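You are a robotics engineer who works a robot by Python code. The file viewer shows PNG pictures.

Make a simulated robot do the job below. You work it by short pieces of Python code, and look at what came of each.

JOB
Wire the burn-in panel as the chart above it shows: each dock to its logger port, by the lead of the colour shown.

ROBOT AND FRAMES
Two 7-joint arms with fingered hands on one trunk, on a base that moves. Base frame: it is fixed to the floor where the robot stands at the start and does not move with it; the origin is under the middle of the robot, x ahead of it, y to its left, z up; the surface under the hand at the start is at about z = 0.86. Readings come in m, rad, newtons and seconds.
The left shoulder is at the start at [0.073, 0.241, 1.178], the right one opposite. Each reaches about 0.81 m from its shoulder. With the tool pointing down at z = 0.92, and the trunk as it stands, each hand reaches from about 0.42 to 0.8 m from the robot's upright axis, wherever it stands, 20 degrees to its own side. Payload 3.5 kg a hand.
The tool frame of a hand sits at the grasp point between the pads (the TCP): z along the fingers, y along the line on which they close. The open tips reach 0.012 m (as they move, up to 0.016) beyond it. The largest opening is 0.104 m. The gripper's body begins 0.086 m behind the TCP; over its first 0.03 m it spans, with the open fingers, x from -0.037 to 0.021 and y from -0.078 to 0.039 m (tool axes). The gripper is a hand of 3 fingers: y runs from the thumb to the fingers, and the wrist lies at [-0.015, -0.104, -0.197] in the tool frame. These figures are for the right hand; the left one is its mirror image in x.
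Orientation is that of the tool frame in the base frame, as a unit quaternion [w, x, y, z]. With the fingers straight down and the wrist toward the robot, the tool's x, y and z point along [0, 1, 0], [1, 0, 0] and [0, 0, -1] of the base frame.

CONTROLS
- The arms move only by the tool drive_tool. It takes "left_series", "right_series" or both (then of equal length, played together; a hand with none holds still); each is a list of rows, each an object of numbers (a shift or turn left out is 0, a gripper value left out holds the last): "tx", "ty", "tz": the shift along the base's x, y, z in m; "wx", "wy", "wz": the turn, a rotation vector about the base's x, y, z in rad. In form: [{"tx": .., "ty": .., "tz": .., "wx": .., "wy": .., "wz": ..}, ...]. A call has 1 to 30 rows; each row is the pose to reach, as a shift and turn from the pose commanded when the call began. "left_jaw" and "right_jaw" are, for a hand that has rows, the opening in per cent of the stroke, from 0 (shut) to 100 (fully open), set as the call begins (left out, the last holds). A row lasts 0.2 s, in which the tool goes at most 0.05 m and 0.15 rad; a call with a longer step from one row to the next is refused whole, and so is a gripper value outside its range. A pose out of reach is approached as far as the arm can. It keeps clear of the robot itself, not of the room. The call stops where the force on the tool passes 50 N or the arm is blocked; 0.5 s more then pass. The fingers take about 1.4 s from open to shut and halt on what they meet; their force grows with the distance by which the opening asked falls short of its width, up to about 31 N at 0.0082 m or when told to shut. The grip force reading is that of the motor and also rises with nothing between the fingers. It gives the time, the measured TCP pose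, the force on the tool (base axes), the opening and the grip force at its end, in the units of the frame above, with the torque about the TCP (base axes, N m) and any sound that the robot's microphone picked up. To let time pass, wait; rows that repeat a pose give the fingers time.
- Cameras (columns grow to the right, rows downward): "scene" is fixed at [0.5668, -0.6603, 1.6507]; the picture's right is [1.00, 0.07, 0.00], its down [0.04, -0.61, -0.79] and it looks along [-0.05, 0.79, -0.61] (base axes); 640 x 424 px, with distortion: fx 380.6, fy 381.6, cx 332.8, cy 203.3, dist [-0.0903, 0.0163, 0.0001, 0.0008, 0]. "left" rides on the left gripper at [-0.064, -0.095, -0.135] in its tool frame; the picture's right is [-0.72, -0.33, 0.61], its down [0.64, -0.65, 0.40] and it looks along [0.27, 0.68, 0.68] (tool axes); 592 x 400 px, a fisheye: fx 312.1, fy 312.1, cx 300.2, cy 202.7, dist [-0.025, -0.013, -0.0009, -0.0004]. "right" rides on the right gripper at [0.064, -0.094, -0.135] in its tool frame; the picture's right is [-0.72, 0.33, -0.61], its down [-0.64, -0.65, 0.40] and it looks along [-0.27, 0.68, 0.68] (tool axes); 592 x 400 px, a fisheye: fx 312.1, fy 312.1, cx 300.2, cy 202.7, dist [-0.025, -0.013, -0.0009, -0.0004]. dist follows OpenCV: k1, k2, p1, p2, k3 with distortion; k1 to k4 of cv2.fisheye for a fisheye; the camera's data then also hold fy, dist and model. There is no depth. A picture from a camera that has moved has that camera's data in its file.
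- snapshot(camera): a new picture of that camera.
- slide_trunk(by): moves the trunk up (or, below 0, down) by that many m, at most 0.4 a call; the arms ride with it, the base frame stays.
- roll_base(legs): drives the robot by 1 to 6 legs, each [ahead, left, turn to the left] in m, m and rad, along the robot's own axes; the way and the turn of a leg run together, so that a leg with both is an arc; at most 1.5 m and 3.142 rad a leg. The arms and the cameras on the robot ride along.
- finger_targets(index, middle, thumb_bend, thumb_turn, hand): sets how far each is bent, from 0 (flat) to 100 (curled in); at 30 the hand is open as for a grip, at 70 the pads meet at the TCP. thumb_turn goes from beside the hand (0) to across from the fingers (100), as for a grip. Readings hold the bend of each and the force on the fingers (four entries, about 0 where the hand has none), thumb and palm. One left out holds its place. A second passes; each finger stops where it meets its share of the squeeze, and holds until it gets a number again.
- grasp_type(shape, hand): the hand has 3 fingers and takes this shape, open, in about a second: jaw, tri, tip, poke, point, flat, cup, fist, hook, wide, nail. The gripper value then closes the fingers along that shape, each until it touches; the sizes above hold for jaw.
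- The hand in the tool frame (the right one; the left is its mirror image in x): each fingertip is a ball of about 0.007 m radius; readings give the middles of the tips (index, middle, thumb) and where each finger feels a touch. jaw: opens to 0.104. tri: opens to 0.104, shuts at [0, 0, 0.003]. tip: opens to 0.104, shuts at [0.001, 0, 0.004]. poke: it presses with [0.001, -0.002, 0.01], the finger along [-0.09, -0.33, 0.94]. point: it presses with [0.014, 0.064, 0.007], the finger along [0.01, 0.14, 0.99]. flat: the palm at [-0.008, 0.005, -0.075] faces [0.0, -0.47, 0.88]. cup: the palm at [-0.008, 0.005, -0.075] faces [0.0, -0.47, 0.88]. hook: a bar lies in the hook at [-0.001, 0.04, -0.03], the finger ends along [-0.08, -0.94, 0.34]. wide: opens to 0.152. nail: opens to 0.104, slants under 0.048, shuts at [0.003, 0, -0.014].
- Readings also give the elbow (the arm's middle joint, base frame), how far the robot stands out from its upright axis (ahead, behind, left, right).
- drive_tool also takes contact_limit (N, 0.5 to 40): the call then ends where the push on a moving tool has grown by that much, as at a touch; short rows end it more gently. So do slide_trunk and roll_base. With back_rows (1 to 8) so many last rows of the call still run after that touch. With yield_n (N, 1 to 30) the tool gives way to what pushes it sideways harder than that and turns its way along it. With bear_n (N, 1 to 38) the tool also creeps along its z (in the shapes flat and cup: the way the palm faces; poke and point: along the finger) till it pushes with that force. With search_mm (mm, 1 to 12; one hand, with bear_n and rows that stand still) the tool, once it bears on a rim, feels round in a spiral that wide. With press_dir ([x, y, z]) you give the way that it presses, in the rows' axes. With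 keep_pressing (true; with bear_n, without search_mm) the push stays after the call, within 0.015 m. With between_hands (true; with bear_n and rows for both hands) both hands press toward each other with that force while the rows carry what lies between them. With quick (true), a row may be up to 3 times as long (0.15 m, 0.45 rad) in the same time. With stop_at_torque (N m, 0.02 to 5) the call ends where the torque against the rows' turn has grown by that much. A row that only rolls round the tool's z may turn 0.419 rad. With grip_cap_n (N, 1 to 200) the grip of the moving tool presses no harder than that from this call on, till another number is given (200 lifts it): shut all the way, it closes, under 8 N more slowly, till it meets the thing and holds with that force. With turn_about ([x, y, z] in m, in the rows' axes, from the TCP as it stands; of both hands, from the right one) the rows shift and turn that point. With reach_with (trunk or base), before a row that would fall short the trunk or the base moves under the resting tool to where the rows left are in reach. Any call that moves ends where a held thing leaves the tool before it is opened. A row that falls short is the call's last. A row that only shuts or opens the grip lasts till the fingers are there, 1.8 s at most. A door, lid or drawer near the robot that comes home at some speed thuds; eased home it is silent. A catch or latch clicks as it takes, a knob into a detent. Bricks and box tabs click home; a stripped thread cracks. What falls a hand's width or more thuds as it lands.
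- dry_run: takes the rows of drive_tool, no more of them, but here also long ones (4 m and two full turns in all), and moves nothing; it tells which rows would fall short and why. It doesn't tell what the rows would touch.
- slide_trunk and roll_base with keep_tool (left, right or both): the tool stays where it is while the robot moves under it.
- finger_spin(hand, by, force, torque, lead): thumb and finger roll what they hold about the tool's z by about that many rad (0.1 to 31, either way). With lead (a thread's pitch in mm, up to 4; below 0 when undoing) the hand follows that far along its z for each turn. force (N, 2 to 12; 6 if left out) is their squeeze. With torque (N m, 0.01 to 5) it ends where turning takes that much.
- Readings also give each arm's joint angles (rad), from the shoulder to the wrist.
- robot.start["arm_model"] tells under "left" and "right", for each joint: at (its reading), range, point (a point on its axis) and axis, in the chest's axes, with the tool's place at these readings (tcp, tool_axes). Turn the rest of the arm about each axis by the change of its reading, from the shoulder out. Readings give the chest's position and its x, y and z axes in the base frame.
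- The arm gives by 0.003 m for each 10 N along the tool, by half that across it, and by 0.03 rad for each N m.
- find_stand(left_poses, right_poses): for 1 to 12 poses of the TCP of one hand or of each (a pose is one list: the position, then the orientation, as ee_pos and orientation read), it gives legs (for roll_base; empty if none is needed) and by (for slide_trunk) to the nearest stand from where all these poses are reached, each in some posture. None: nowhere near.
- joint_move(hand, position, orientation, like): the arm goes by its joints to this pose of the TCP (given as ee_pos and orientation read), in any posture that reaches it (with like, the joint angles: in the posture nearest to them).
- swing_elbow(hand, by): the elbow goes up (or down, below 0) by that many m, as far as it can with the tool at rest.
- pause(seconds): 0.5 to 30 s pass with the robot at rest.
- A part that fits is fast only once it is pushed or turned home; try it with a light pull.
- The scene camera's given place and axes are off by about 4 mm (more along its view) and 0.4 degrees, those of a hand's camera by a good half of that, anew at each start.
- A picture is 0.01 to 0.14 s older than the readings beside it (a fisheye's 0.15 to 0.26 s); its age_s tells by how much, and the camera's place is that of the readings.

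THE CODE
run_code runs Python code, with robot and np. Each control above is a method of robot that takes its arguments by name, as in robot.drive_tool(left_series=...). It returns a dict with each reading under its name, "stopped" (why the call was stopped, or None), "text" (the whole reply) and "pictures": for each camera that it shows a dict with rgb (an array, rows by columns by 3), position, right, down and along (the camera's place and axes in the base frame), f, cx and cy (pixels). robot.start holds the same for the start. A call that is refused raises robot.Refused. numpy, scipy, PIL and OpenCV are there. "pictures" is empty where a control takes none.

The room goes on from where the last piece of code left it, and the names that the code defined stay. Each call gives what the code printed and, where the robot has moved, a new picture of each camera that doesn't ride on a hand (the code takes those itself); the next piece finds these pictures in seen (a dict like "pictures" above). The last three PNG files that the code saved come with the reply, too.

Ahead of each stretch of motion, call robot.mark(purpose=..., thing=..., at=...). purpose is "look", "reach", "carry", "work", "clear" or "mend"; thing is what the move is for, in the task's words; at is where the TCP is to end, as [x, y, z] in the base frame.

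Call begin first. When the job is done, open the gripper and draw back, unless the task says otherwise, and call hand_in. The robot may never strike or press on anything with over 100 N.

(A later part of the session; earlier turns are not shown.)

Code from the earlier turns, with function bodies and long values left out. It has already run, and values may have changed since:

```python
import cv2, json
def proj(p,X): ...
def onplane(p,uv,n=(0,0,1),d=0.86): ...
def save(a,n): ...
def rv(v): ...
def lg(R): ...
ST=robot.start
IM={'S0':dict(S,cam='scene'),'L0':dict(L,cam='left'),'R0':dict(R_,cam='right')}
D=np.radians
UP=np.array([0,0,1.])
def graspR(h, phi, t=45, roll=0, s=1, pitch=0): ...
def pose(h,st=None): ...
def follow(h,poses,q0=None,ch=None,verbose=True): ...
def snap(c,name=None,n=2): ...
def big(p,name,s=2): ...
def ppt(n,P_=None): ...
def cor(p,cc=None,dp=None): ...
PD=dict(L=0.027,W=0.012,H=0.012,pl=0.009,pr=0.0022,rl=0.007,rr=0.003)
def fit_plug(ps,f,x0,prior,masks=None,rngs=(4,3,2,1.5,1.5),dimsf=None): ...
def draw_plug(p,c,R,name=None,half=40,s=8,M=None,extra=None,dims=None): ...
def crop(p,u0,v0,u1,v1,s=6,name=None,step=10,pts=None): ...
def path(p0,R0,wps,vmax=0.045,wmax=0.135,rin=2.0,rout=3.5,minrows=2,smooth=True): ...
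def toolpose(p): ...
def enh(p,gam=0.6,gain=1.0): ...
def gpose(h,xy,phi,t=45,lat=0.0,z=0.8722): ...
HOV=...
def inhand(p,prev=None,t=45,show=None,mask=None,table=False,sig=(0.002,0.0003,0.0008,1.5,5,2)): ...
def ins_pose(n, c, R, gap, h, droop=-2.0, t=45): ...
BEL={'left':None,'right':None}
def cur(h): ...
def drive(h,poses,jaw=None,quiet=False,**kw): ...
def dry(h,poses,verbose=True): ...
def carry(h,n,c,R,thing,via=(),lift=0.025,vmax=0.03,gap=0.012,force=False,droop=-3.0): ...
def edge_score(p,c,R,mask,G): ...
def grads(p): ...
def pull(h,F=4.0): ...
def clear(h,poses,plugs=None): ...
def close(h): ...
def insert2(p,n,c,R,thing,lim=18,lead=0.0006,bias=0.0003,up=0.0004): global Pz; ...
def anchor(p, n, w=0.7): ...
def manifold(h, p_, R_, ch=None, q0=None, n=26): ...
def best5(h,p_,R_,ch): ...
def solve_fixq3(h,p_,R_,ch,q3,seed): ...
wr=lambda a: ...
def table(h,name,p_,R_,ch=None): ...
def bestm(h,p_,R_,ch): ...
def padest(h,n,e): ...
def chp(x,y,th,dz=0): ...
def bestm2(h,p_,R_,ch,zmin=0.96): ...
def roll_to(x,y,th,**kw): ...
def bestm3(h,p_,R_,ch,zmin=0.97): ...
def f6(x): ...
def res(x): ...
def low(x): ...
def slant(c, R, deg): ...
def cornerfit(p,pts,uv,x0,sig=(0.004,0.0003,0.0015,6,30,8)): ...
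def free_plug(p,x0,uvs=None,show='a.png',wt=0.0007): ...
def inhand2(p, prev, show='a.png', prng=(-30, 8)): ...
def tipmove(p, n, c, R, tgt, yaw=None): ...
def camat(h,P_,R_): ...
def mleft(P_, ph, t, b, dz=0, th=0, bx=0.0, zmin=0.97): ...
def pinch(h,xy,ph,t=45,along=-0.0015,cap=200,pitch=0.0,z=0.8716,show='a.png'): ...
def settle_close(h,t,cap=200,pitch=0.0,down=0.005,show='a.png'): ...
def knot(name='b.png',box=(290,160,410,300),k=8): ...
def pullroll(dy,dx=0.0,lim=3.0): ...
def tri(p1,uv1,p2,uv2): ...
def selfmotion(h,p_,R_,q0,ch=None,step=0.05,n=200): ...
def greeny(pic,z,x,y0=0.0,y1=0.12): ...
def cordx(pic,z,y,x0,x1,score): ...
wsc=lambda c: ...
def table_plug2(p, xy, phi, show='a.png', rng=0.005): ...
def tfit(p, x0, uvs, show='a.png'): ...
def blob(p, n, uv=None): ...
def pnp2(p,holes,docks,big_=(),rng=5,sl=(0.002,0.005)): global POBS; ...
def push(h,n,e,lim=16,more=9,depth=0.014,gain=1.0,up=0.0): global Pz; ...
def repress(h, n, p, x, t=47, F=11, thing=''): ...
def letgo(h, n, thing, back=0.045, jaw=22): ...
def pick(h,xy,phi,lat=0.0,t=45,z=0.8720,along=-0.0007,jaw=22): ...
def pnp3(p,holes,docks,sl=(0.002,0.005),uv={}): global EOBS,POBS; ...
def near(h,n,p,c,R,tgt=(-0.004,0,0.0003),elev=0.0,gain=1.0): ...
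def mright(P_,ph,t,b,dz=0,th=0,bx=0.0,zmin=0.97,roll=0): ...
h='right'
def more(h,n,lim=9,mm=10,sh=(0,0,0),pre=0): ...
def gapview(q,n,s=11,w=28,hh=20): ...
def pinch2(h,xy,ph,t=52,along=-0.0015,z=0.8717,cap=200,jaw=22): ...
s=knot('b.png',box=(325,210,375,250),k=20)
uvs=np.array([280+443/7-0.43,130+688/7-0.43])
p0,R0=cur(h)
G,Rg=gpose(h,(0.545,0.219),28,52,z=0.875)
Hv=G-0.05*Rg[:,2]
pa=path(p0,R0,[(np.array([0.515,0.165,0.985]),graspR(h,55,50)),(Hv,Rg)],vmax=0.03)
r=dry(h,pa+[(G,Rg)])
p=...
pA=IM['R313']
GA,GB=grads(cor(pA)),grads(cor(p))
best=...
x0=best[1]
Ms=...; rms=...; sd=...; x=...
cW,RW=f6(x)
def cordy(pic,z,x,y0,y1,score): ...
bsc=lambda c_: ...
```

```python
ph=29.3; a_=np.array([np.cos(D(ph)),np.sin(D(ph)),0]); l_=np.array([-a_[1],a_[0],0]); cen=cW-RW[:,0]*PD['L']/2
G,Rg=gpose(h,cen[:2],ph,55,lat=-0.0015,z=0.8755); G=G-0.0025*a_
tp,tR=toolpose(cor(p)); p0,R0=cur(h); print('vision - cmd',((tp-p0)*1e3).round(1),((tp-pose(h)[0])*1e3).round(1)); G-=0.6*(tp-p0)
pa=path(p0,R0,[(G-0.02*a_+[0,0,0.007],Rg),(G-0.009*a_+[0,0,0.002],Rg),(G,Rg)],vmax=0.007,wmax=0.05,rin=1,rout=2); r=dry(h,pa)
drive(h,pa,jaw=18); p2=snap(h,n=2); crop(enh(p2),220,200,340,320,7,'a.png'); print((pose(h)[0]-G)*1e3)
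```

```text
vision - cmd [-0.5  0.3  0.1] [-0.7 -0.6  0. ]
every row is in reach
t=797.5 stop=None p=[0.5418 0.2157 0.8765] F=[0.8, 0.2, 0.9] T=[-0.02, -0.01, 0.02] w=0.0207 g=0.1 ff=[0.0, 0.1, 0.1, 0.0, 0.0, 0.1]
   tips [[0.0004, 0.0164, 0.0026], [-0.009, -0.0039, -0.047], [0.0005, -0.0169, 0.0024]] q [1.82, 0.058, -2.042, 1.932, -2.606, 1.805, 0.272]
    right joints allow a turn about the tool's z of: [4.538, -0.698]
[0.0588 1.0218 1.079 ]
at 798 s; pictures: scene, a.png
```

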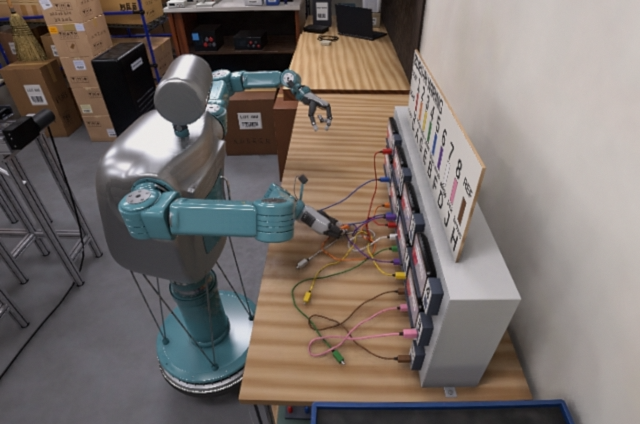

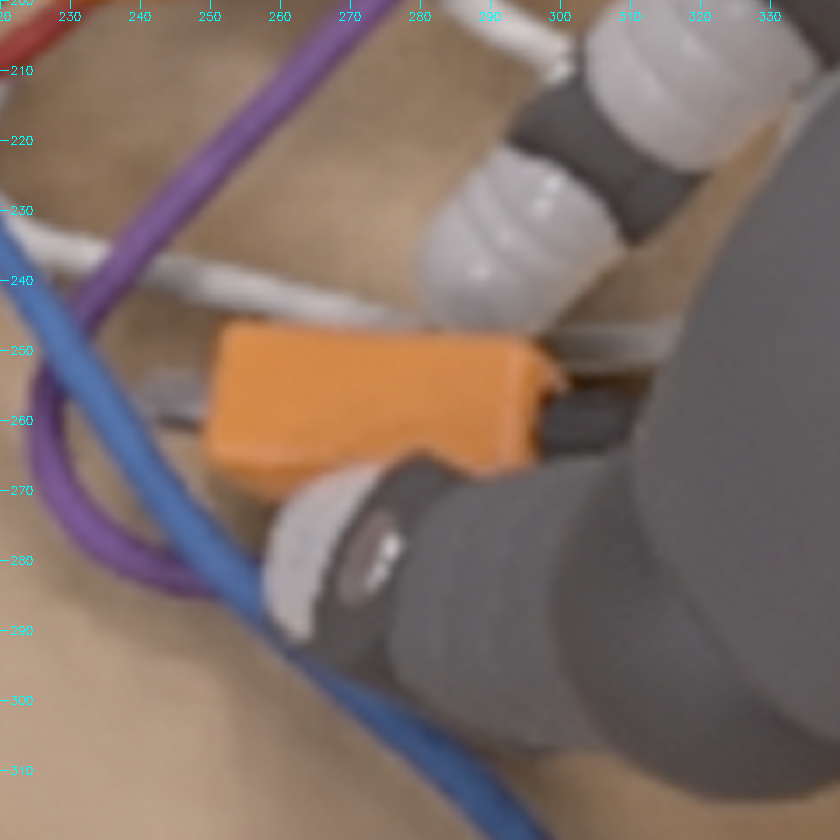

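```python
p0,R0=cur(h); q=p0+0.003*a_-0.0015*UP
drive(h,[(q,R0)]*2,jaw=18,quiet=True); drive(h,[(q,R0)]*3,jaw=0,grip_cap_n=14)
p=snap(h); c,R,xh,_=inhand2(p,np.r_[0.0155,0,-0.002,0,D(3),0],show='a.png',prng=(-12,9)); c,R,xh,_=inhand(p,xh,show='a.png',sig=(0.003,0.0004,0.002,3,4,6))
```

```text
t=799.8 stop=None p=[0.5438 0.2169 0.8736] F=[0.0, 0.0, 1.3] T=[-0.02, 0.0, 0.0] w=0.0052 g=13.8 ff=[15.4, 0.0, 0.1, 0.0, 15.3, 0.1]
   tips [[0.0011, 0.0099, 0.0037], [-0.0099, -0.0043, -0.0549], [-0.0015, -0.0115, 0.0025]] q [1.819, 0.056, -2.044, 1.918, -2.609, 1.794, 0.267]
    left_mean force: [0.05, 0.01, 0.05] | right_mean force: [-0.35, -1.16, 2.36] | right_touch: [[-0.0006, 0.0059, 0.0038], -, [0.0002, -0.007, 0.0034]] | right joints allow a turn about the tool's z of: [4.538, -0.698]
coarse 0.54 [4. 9. 0.]
in hand: mm [18.35  0.17 -1.68] deg [ 9.4  5.6 -1.5] sd [0.17 0.24 0.32] [1.1 1.4 1.6] rms 1.24 n 25 tip(a,l,up) [29.4  5.3 -6.9]
in hand: mm [18.16  0.21 -1.54] deg [12.   2.4 -5.4] sd [0.17 0.32 0.49] [1.  1.2 1.6] rms 0.96 n 25 tip(a,l,up) [29.2  6.5 -5.2]
at 800 s; pictures: scene, a.png
```

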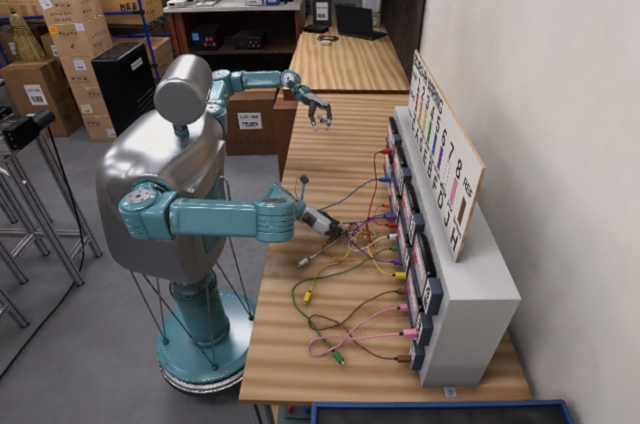

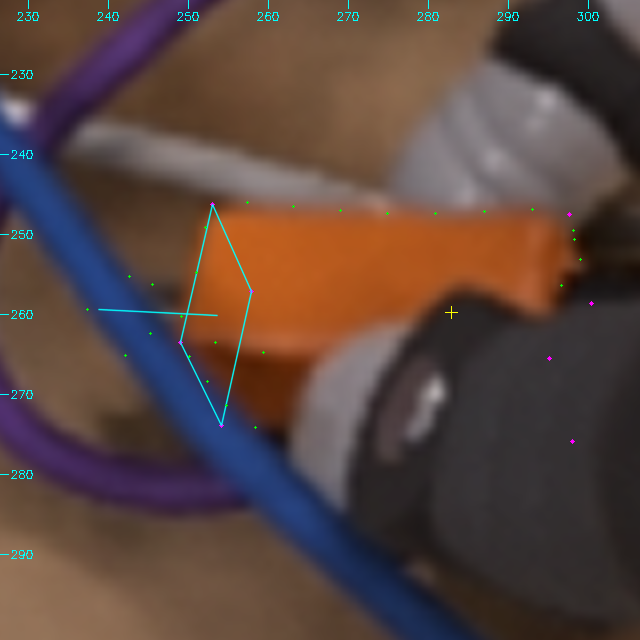

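```python
BEL[h]=None; p0,R0=cur(h); Rl=graspR(h,33,53); L_=np.array([0.494,0.197,0.8722])
pa=path(p0,R0,[(p0-0.015*a_+[0,0,0.003],R0),(L_+[0.008,0.003,0.007],Rl),(L_,Rl)],vmax=0.012,wmax=0.06,rin=1,rout=2); r=dry(h,pa+[(L_+[0,0,0.01],graspR(h,42,53))])
if 'every row' in r['text']:
    robot.mark(purpose='mend',thing='orange plug, laid flat for a square grip',at=L_.tolist()); drive(h,pa,grip_cap_n=9); p=snap(h); c,R,xh,_=inhand(p,xh,show='a.png',sig=(0.003,0.0004,0.002,6,6,6)); big(p,'b.png')
```

```text
every row is in reach
t=801.5 stop=None p=[0.4942 0.198  0.8727] F=[-0.2, -0.1, -0.6] T=[-0.01, 0.03, 0.0] w=0.0043 g=9.0 ff=[10.1, 0.1, 0.1, 0.1, 10.2, 0.0]
   tips [[0.0006, 0.01, 0.0049], [-0.0093, -0.0013, -0.059], [-0.0015, -0.0115, 0.0025]] q [1.833, 0.119, -2.066, 2.149, -2.611, 1.868, 0.307]
    right_touch: [[0.0008, 0.0069, 0.0043], -, [0.0007, -0.0073, 0.0034]] | right joints allow a turn about the tool's z of: [4.712, -0.698]
in hand: mm [18.28  0.06 -2.58] deg [10.2  4.6 -5.9] sd [0.21 0.34 0.53] [1.  1.1 1.7] rms 0.81 n 25 tip(a,l,up) [29.8  5.2 -7.4]
at 802 s; pictures: scene, a.png, b.png
```

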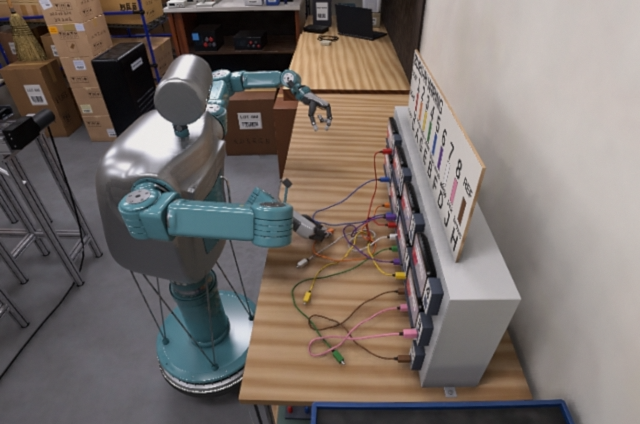

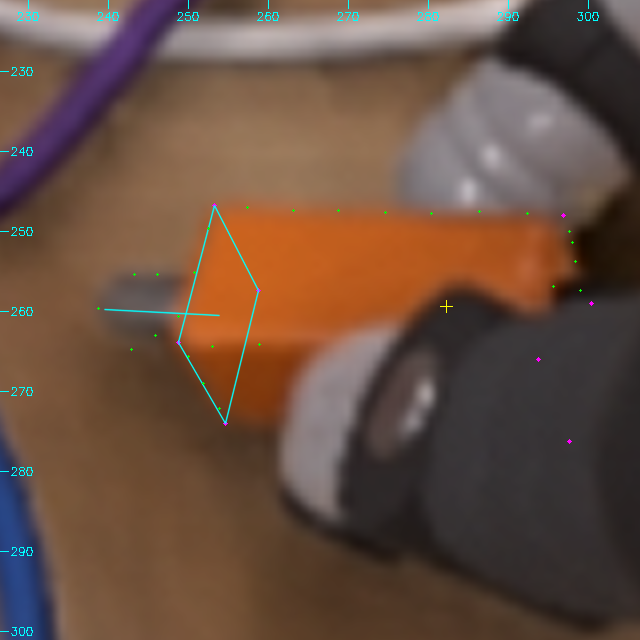

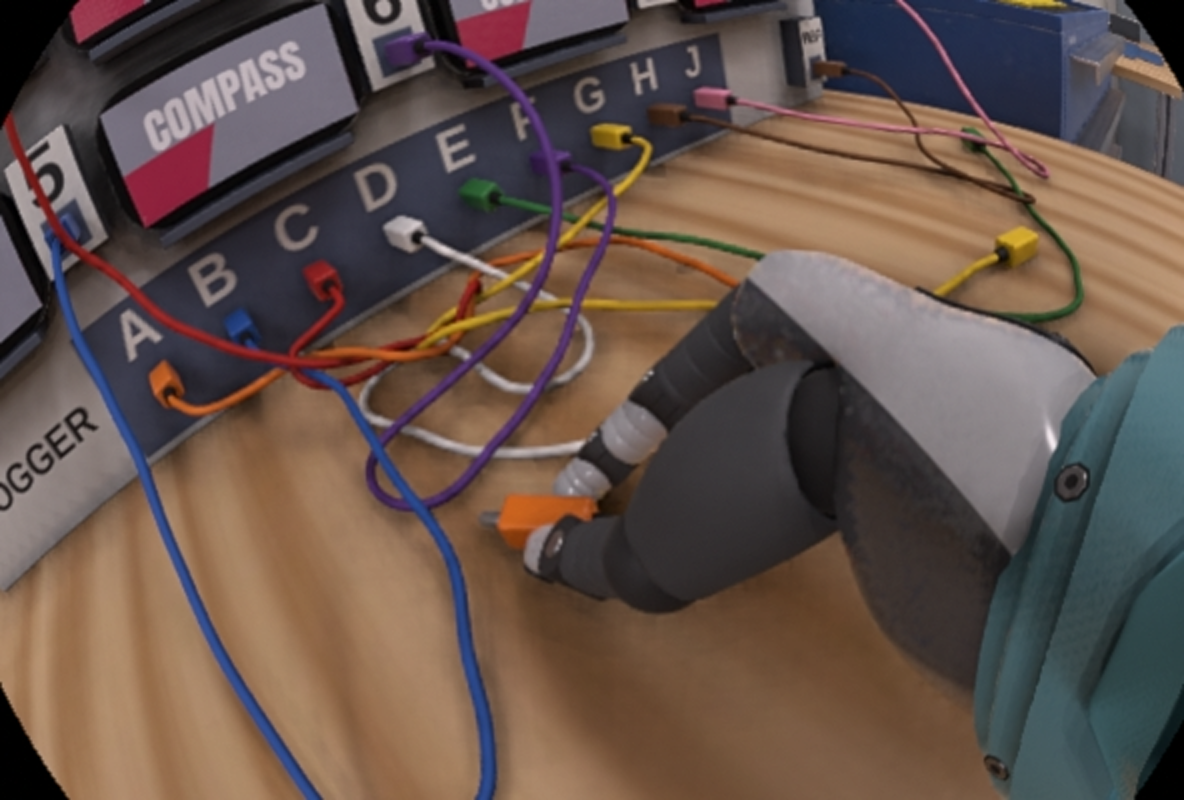

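```python
p0,R0=cur(h); a_=np.array([np.cos(D(44)),np.sin(D(44)),0]); R1=graspR(h,44,55); q=p0+0.003*a_+[0,0,0.0005]
drive(h,[(p0,R0),(p0,R0),(0.5*(p0+q),graspR(h,39,54)),(q,R1),(q,R1)],jaw=24); p=snap(h,n=3)
c0=onplane(cor(p),np.array([280,258.]),d=0.868); xo=table_plug2(p,c0[:2],45,rng=0.005); print(pose(h)[0],cur(h)[0])
```

```text
t=803.9 stop=None p=[0.4964 0.1993 0.8727] F=[0.4, -0.1, 0.3] T=[0.01, 0.02, -0.04] w=0.0278 g=0.1 ff=[0.1, 0.0, 0.0, 0.1, 0.0, 0.1]
   tips [[0.0009, 0.02, 0.0044], [-0.0084, -0.0039, -0.0466], [0.0005, -0.021, 0.0036]] q [1.892, 0.211, -2.169, 2.231, -2.793, 1.688, 0.265]
    right joints allow a turn about the tool's z of: [4.014, -0.349]
[(-30, 0.42), (-15, 0.41), (0, 0.44), (15, 0.39), (30, 0.37), (45, 0.39)]
plug centre [0.4971 0.2052] phi,roll,pitch [ 44.5 -10.4  -1.2] rms 0.92 n 13
[0.4964 0.1993 0.8727] [0.4962 0.1991 0.8727]
at 804 s; pictures: scene, a.png
```

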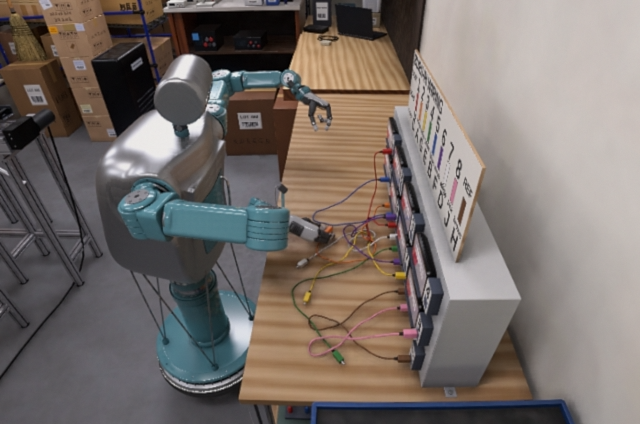

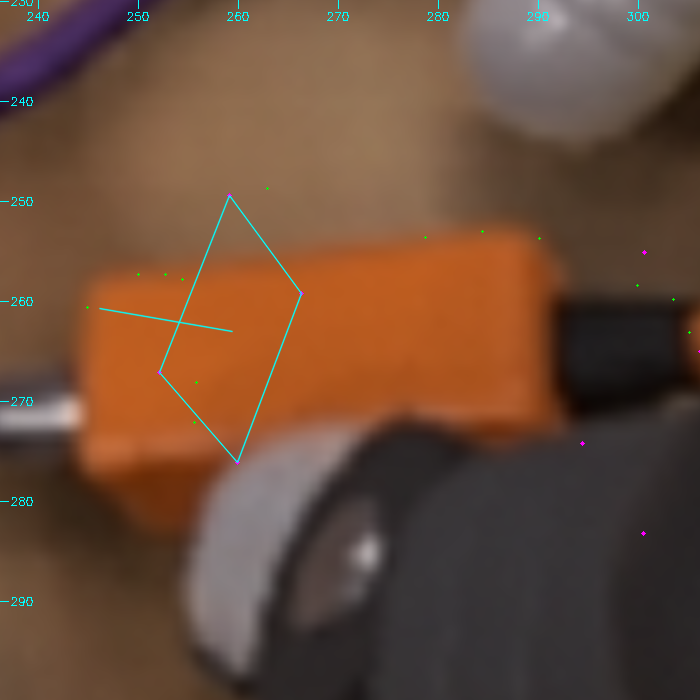

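```python
p=snap('right'); big(p,'a.png',2); s=snap('scene'); big(s,'b.png',2)
crop(p,200,200,360,320,s=7,name='c.png')
```

```text
at 804 s; pictures: a.png, b.png, c.png
```

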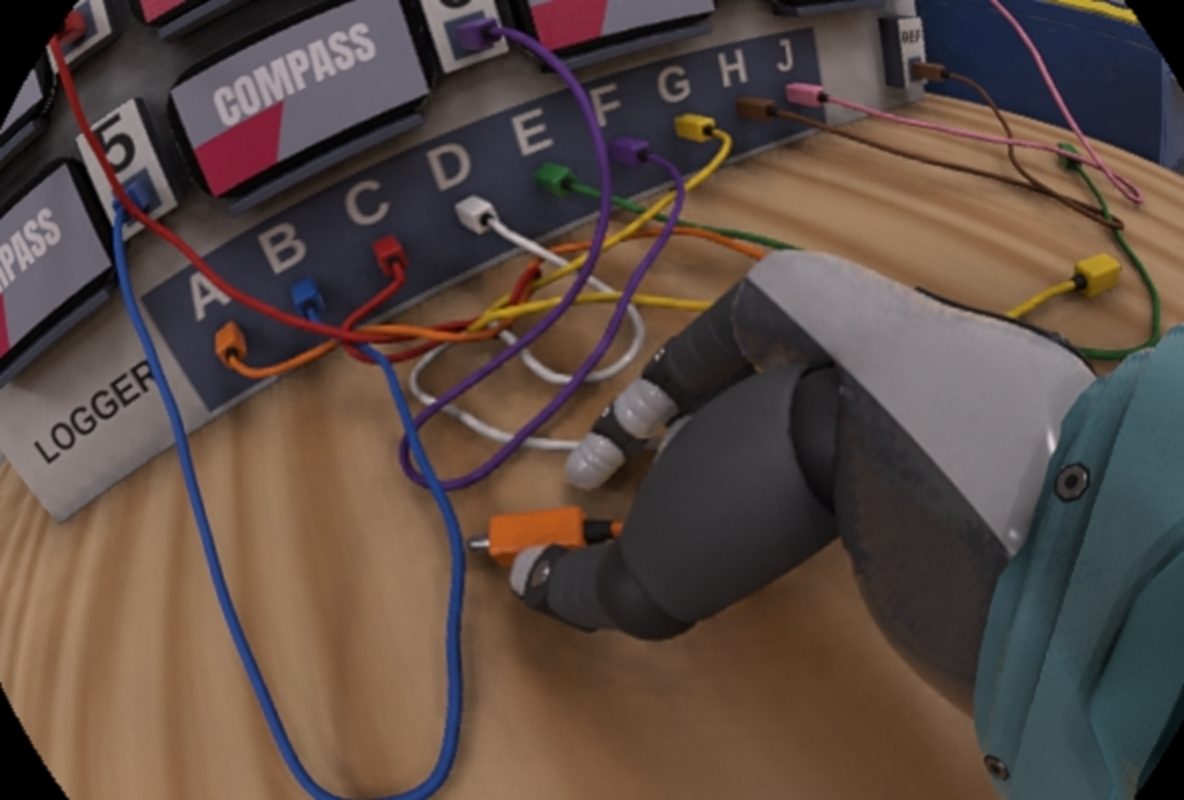

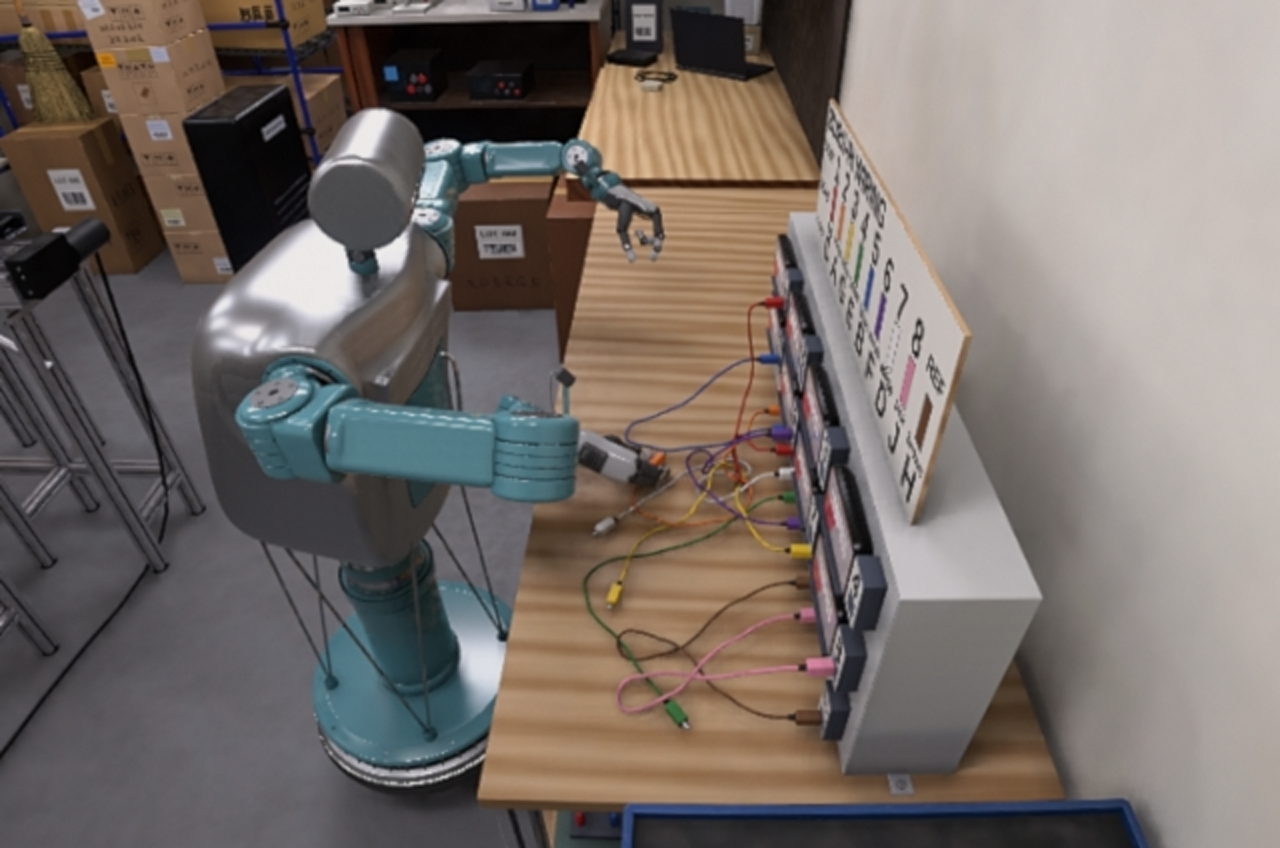

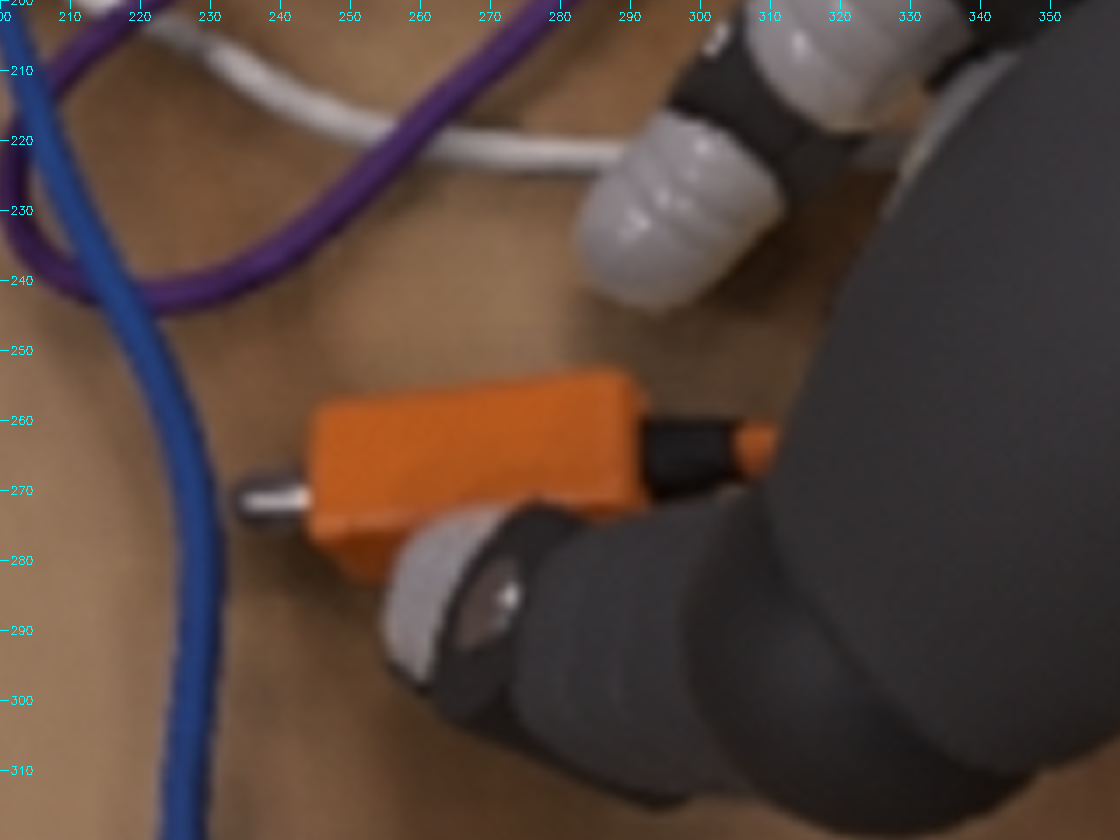

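```python
xo=tfit(p,(0.498,0.208,56,0),[((0,-1,1),(245,257.5)),((0,1,1),(244.5,275)),((0,1,-1),(251,283.5)),((1,-1,1),(289,253.3)),((1,1,1),(290,271.5))],show='a.png')
xo2=table_plug2(p,xo[:2],np.degrees(xo[2]),show='b.png',rng=0.002)
print(ST['right_fingertips'],ST['right_finger forces'],PD)
```

```text
plug centre [0.4986 0.2108] phi,roll,pitch [ 61.9 -12.8  -1. ] [ 0.5  0.2 -0.4  0.5  0.2 -0.2  0.4 -0.4 -0.6 -0.1 -0.6]
[(-30, 0.72), (-15, 0.68), (0, 0.7), (15, 0.66), (30, 0.67), (45, 0.67)]
plug centre [0.4986 0.2108] phi,roll,pitch [ 62.1 -15.9  -0.3] rms 0.79 n 23
[[0.0009, 0.02, 0.0044], [-0.0084, -0.0039, -0.0466], [0.0005, -0.021, 0.0036]] [0.1, 0.0, 0.0, 0.1, 0.0, 0.1] {'L': 0.0267, 'W': 0.012, 'H': 0.012, 'pl': 0.0095, 'pr': 0.0025, 'rl': 0.007, 'rr': 0.003}
at 804 s; pictures: a.png, b.png
```

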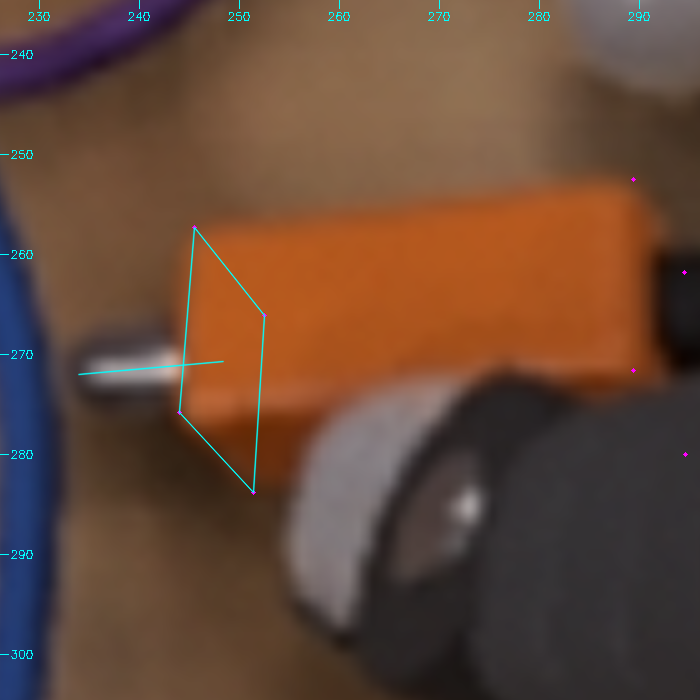

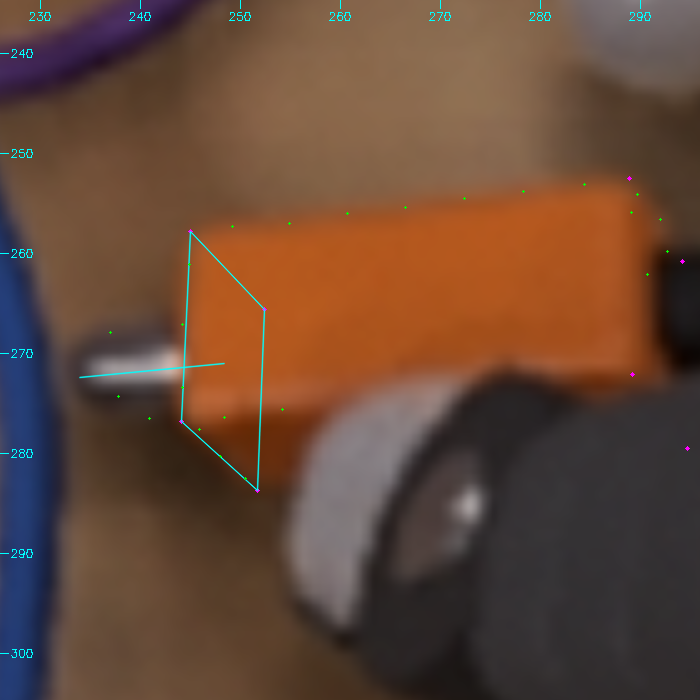

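```python
h='right'; BEL[h]=None
p0,R0=cur(h)
for ph,t in [(60,52),(58,52),(60,50),(56,52)]:
    G,Rg=gpose(h,xo[:2],ph,t,0,0.8722); G=G-0.0015*np.array([np.cos(D(ph)),np.sin(D(ph)),0])
    pa=path(p0,R0,[(G,Rg)],vmax=0.006,wmax=0.07)
    print(ph,t,G.round(4),len(pa)); r=dry(h,pa); follow(h,pa)
```

```text
60 52 [0.4975 0.2069 0.8722] 8
every row is in reach
  max err 0.0313 min margin 0.00 end q [ 1.92  0.38 -2.19  2.27 -2.86  1.38  0.05] elbow [ 0.381 -0.117  1.126]
58 52 [0.4974 0.207  0.8722] 7
every row is in reach
  max err 0.0196 min margin 0.00 end q [ 1.94  0.34 -2.21  2.26 -2.86  1.42  0.1 ] elbow [ 0.384 -0.105  1.132]
60 50 [0.4976 0.207  0.8722] 8
every row is in reach
  max err 0.0178 min margin 0.00 end q [ 1.88  0.41 -2.12  2.26 -2.86  1.39 -0.06] elbow [ 0.379 -0.124  1.114]
56 52 [0.4973 0.207  0.8722] 7
every row is in reach
  max err 0.0089 min margin 0.00 end q [ 1.94  0.31 -2.21  2.26 -2.86  1.46  0.12] elbow [ 0.386 -0.097  1.132]
at 804 s; pictures: scene
```

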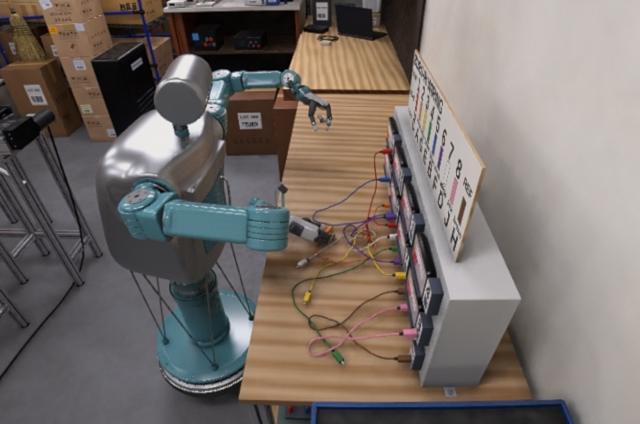

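```python
ph,t=59,53
G,Rg=gpose(h,xo[:2],ph,t,0,0.8722); G=G-0.0018*np.array([np.cos(D(ph)),np.sin(D(ph)),0])
robot.mark(purpose='reach',thing='orange plug',at=G.tolist())
p0,R0=cur(h)
pa=path(p0,R0,[(G+[0,0,0.003],Rg)],vmax=0.006,wmax=0.07,rin=1,rout=2)+[(G+[0,0,0.002],Rg)]
drive(h,pa); print(((pose(h)[0]-G)*1e3).round(1))
p=snap(h); xo3=table_plug2(p,xo[:2],62,show='a.png',rng=0.003); big(p,'b.png')
```

```text
t=805.7 stop=None p=[0.4971 0.207  0.8741] F=[-0.1, -0.7, 0.7] T=[0.01, 0.01, -0.02] w=0.0278 g=0.1 ff=[0.1, 0.0, 0.0, 0.0, 0.0, 0.0]
   tips [[0.0009, 0.02, 0.0044], [-0.0084, -0.0039, -0.0466], [0.0005, -0.021, 0.0036]] q [2.29, -0.021, -2.555, 2.269, -2.857, 1.285, 0.637]
    right joints allow a turn about the tool's z of: [5.934, 0.0]
[-0.2  0.3  1.9]
[(-30, 0.72), (-15, 0.7), (0, 0.67), (15, 0.64), (30, 0.66), (45, 0.68)]
plug centre [0.4958 0.212 ] phi,roll,pitch [ 61.9 -28.5  -0.2] rms 0.84 n 22
at 806 s; pictures: scene, a.png, b.png
```

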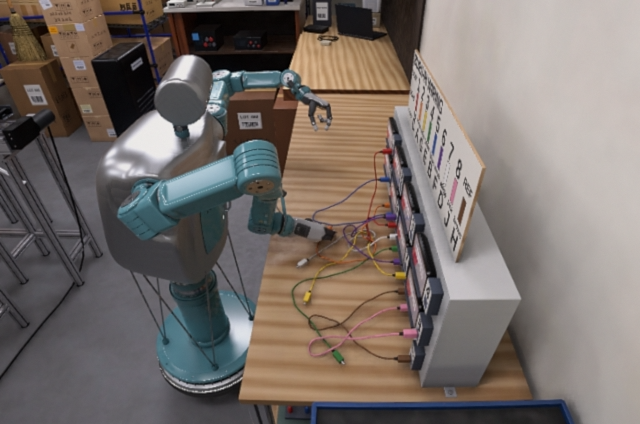

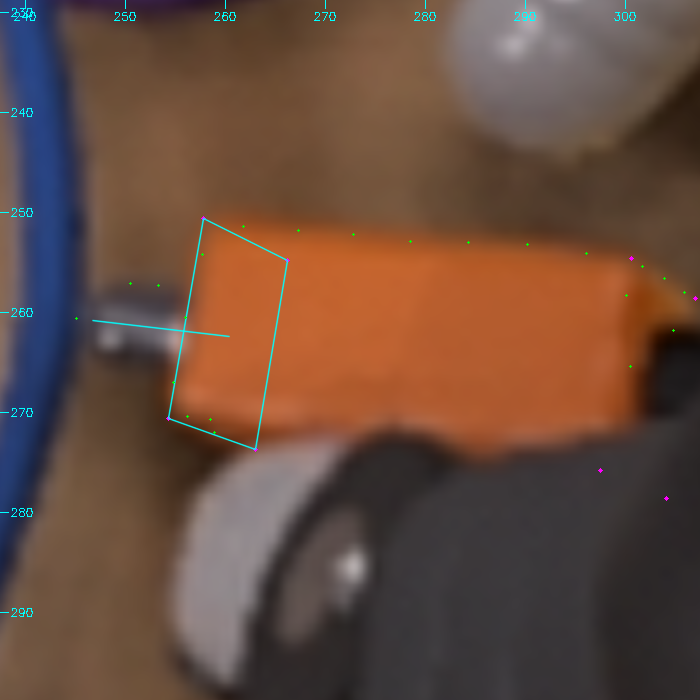

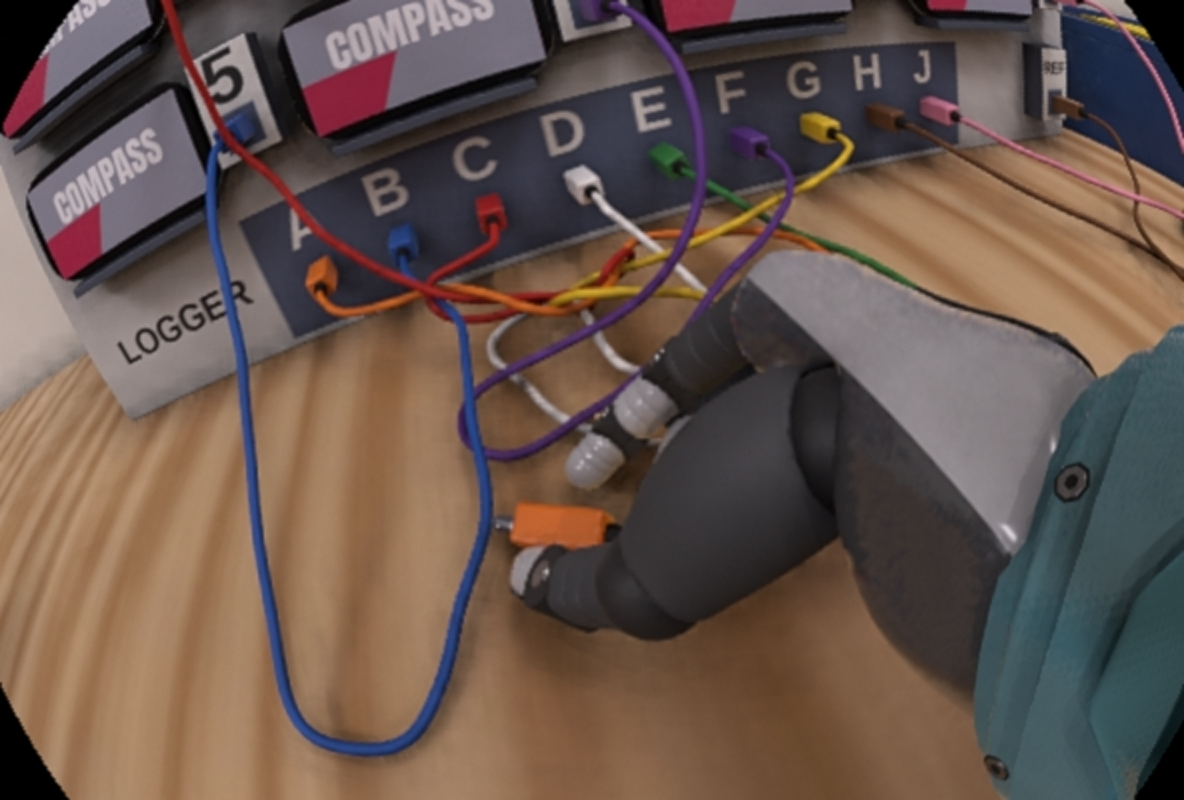

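```python
G,Rg=gpose(h,xo3[:2],ph,t,0,0.8725); G=G-0.0018*np.array([np.cos(D(ph)),np.sin(D(ph)),0])
p0,R0=cur(h); d=G-pose(h)[0]; print(d)
drive(h,[(p0+d*0.6,R0),(p0+d,R0)],quiet=True)
c,R,xh=settle_close(h,t,cap=14,down=0)
```

```text
[-0.0026  0.0008 -0.0016]
t=808.3 stop=None p=[0.4951 0.2059 0.8725] F=[-0.1, -1.1, -0.1] T=[-0.01, -0.01, 0.02] w=0.0111 g=13.9 ff=[11.3, 0.1, 0.1, 0.1, 11.4, 0.0]
   tips [[0.0013, 0.0107, 0.004], [-0.0099, -0.0026, -0.057], [0.0005, -0.0122, 0.0023]] q [2.283, -0.026, -2.552, 2.274, -2.854, 1.297, 0.637]
    left_mean force: [-0.03, 0.08, 0.05] | right_mean force: [0.07, 0.15, 0.09] | right_touch: [[-0.0004, 0.0058, 0.0043], -, [0.0011, -0.0068, 0.0022]] | right joints allow a turn about the tool's z of: [5.934, 0.0]
in hand: mm [14.65  0.14 -2.4 ] deg [ 5.   7.7 -4. ] sd [0.24 0.31 0.44] [0.9 1.  1.8] rms 0.79 n 21 tip(a,l,up) [26.2  2.7 -7.4]
at 808 s; pictures: scene, a.png
```

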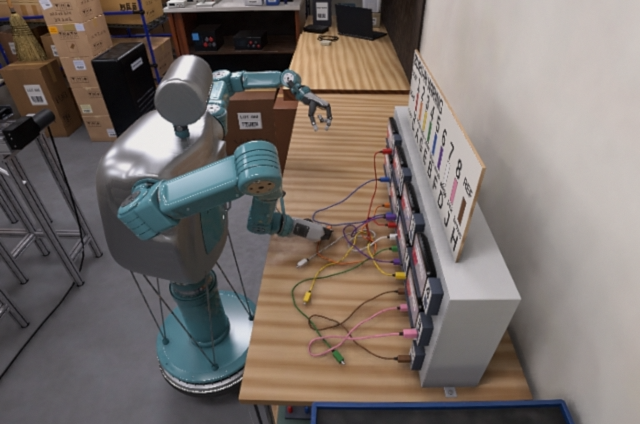

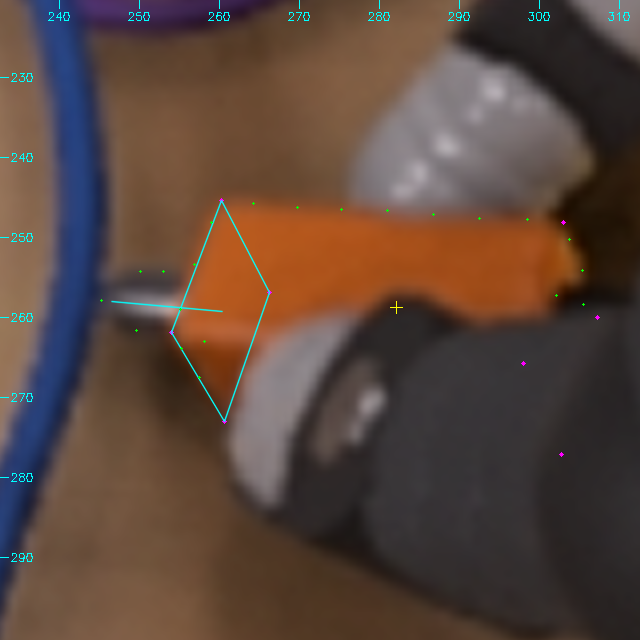

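```python
n='2'; print(ppt(n))
Pi,Ri=ins_pose(n,c,R,0.012,h,droop=-6); p0,R0=cur(h); print(Pi)
def slerp(Ra,Rb,f): return rv(lg(Rb@Ra.T)*f)@Ra
via=[(p0+[0,-0.003,0.025],slerp(R0,Ri,0.08)),(np.array([0.51,0.175,0.96]),slerp(R0,Ri,0.5)),(np.array([0.55,0.15,1.05]),slerp(R0,Ri,0.9))]
pa=path(p0,R0,via,vmax=0.025); print(len(pa)); r=dry(h,pa+[(Pi,Ri),ins_pose(n,c,R,-0.014,h,droop=-6)])
if 'every row' in r['text']:
    robot.mark(purpose='carry',thing='orange plug',at=Pi.tolist()); drive(h,pa)
    p=snap(h); c,R,xh,_=inhand2(p,xh); big(p,'b.png')
```

```text
[0.689  0.1363 1.0946]
[0.6505 0.1333 1.1002]
12
every row is in reach
t=811.0 stop=None p=[0.5496 0.1508 1.0495] F=[-0.9, 0.0, -0.5] T=[0.0, -0.02, -0.01] w=0.011 g=14.2 ff=[11.2, 0.1, 0.0, 0.0, 11.1, 0.0]
   tips [[0.0006, 0.0102, 0.0034], [-0.0092, -0.0034, -0.0577], [0.0005, -0.0122, 0.0023]] q [2.433, 0.079, -1.946, 1.815, -1.721, 1.772, 0.239]
    right_touch: [[0.0001, 0.0056, 0.0047], -, [0.0003, -0.0076, 0.0023]] | right joints allow a turn about the tool's z of: [3.316, -1.745]
coarse 0.74 [ 5.  5. -4.]
in hand: mm [15.26 -0.12 -2.15] deg [ 3.5  8.  -5.7] sd [0.2  0.23 0.35] [0.8 1.  1.3] rms 0.82 n 25 tip(a,l,up) [26.7  2.1 -7.5]
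at 811 s; pictures: scene, a.png, b.png
```

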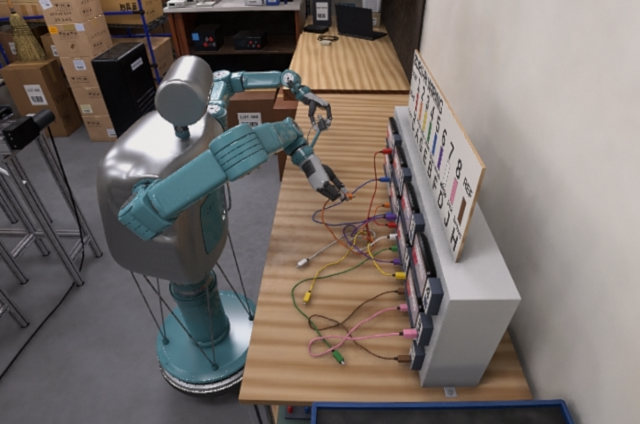

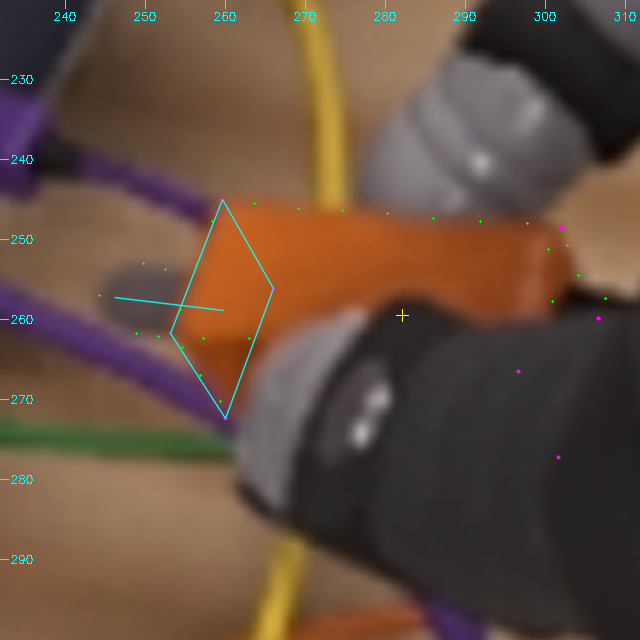

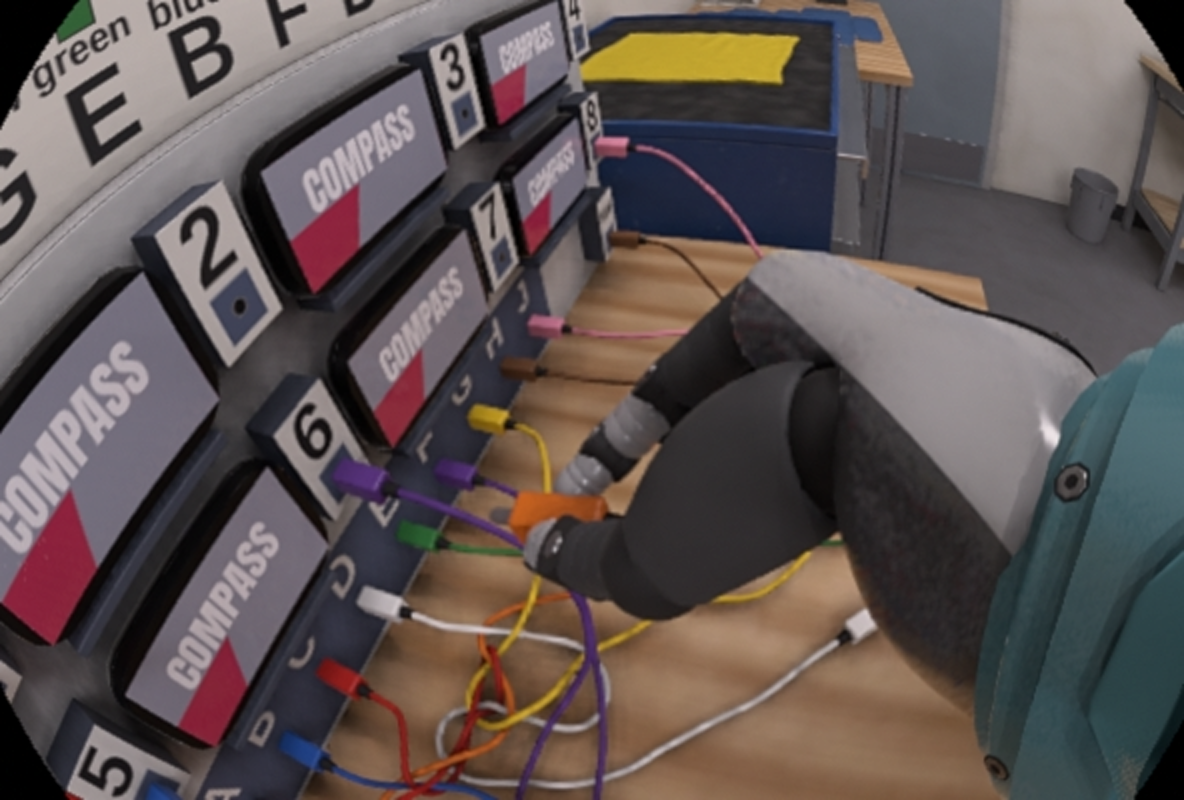

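```python
p=carry(h,n,c,R,'orange plug',lift=0,vmax=0.022,droop=-4)
c,R,xh,_=inhand2(p,xh); big(p,'b.png'); s=snap('scene'); crop(s,290,150,420,290,s=7,name='c.png')
```

```text
rows 9
every row is in reach
t=813.2 stop=None p=[0.6488 0.1345 1.101 ] F=[-0.2, -0.5, -0.1] T=[-0.01, 0.02, -0.01] w=0.0098 g=14.2 ff=[11.8, 0.0, 0.1, 0.1, 11.8, 0.0]
   tips [[0.0003, 0.0112, 0.0047], [-0.0092, -0.0034, -0.0577], [0.0014, -0.0118, 0.0022]] q [2.388, 0.031, -1.981, 1.339, -1.791, 1.691, -0.084]
    right_touch: [[0.0007, 0.0064, 0.004], -, [0.0019, -0.0058, 0.0016]] | right joints allow a turn about the tool's z of: [3.491, -1.745]
coarse 0.77 [ 3.  5. -6.]
in hand: mm [15.28  0.16 -2.61] deg [ 3.7  1.5 -4. ] sd [0.18 0.23 0.35] [0.9 1.1 1.4] rms 1.03 n 25 tip(a,l,up) [27.6  1.6 -4.7]
at 814 s; pictures: scene, a.png, b.png, c.png
```

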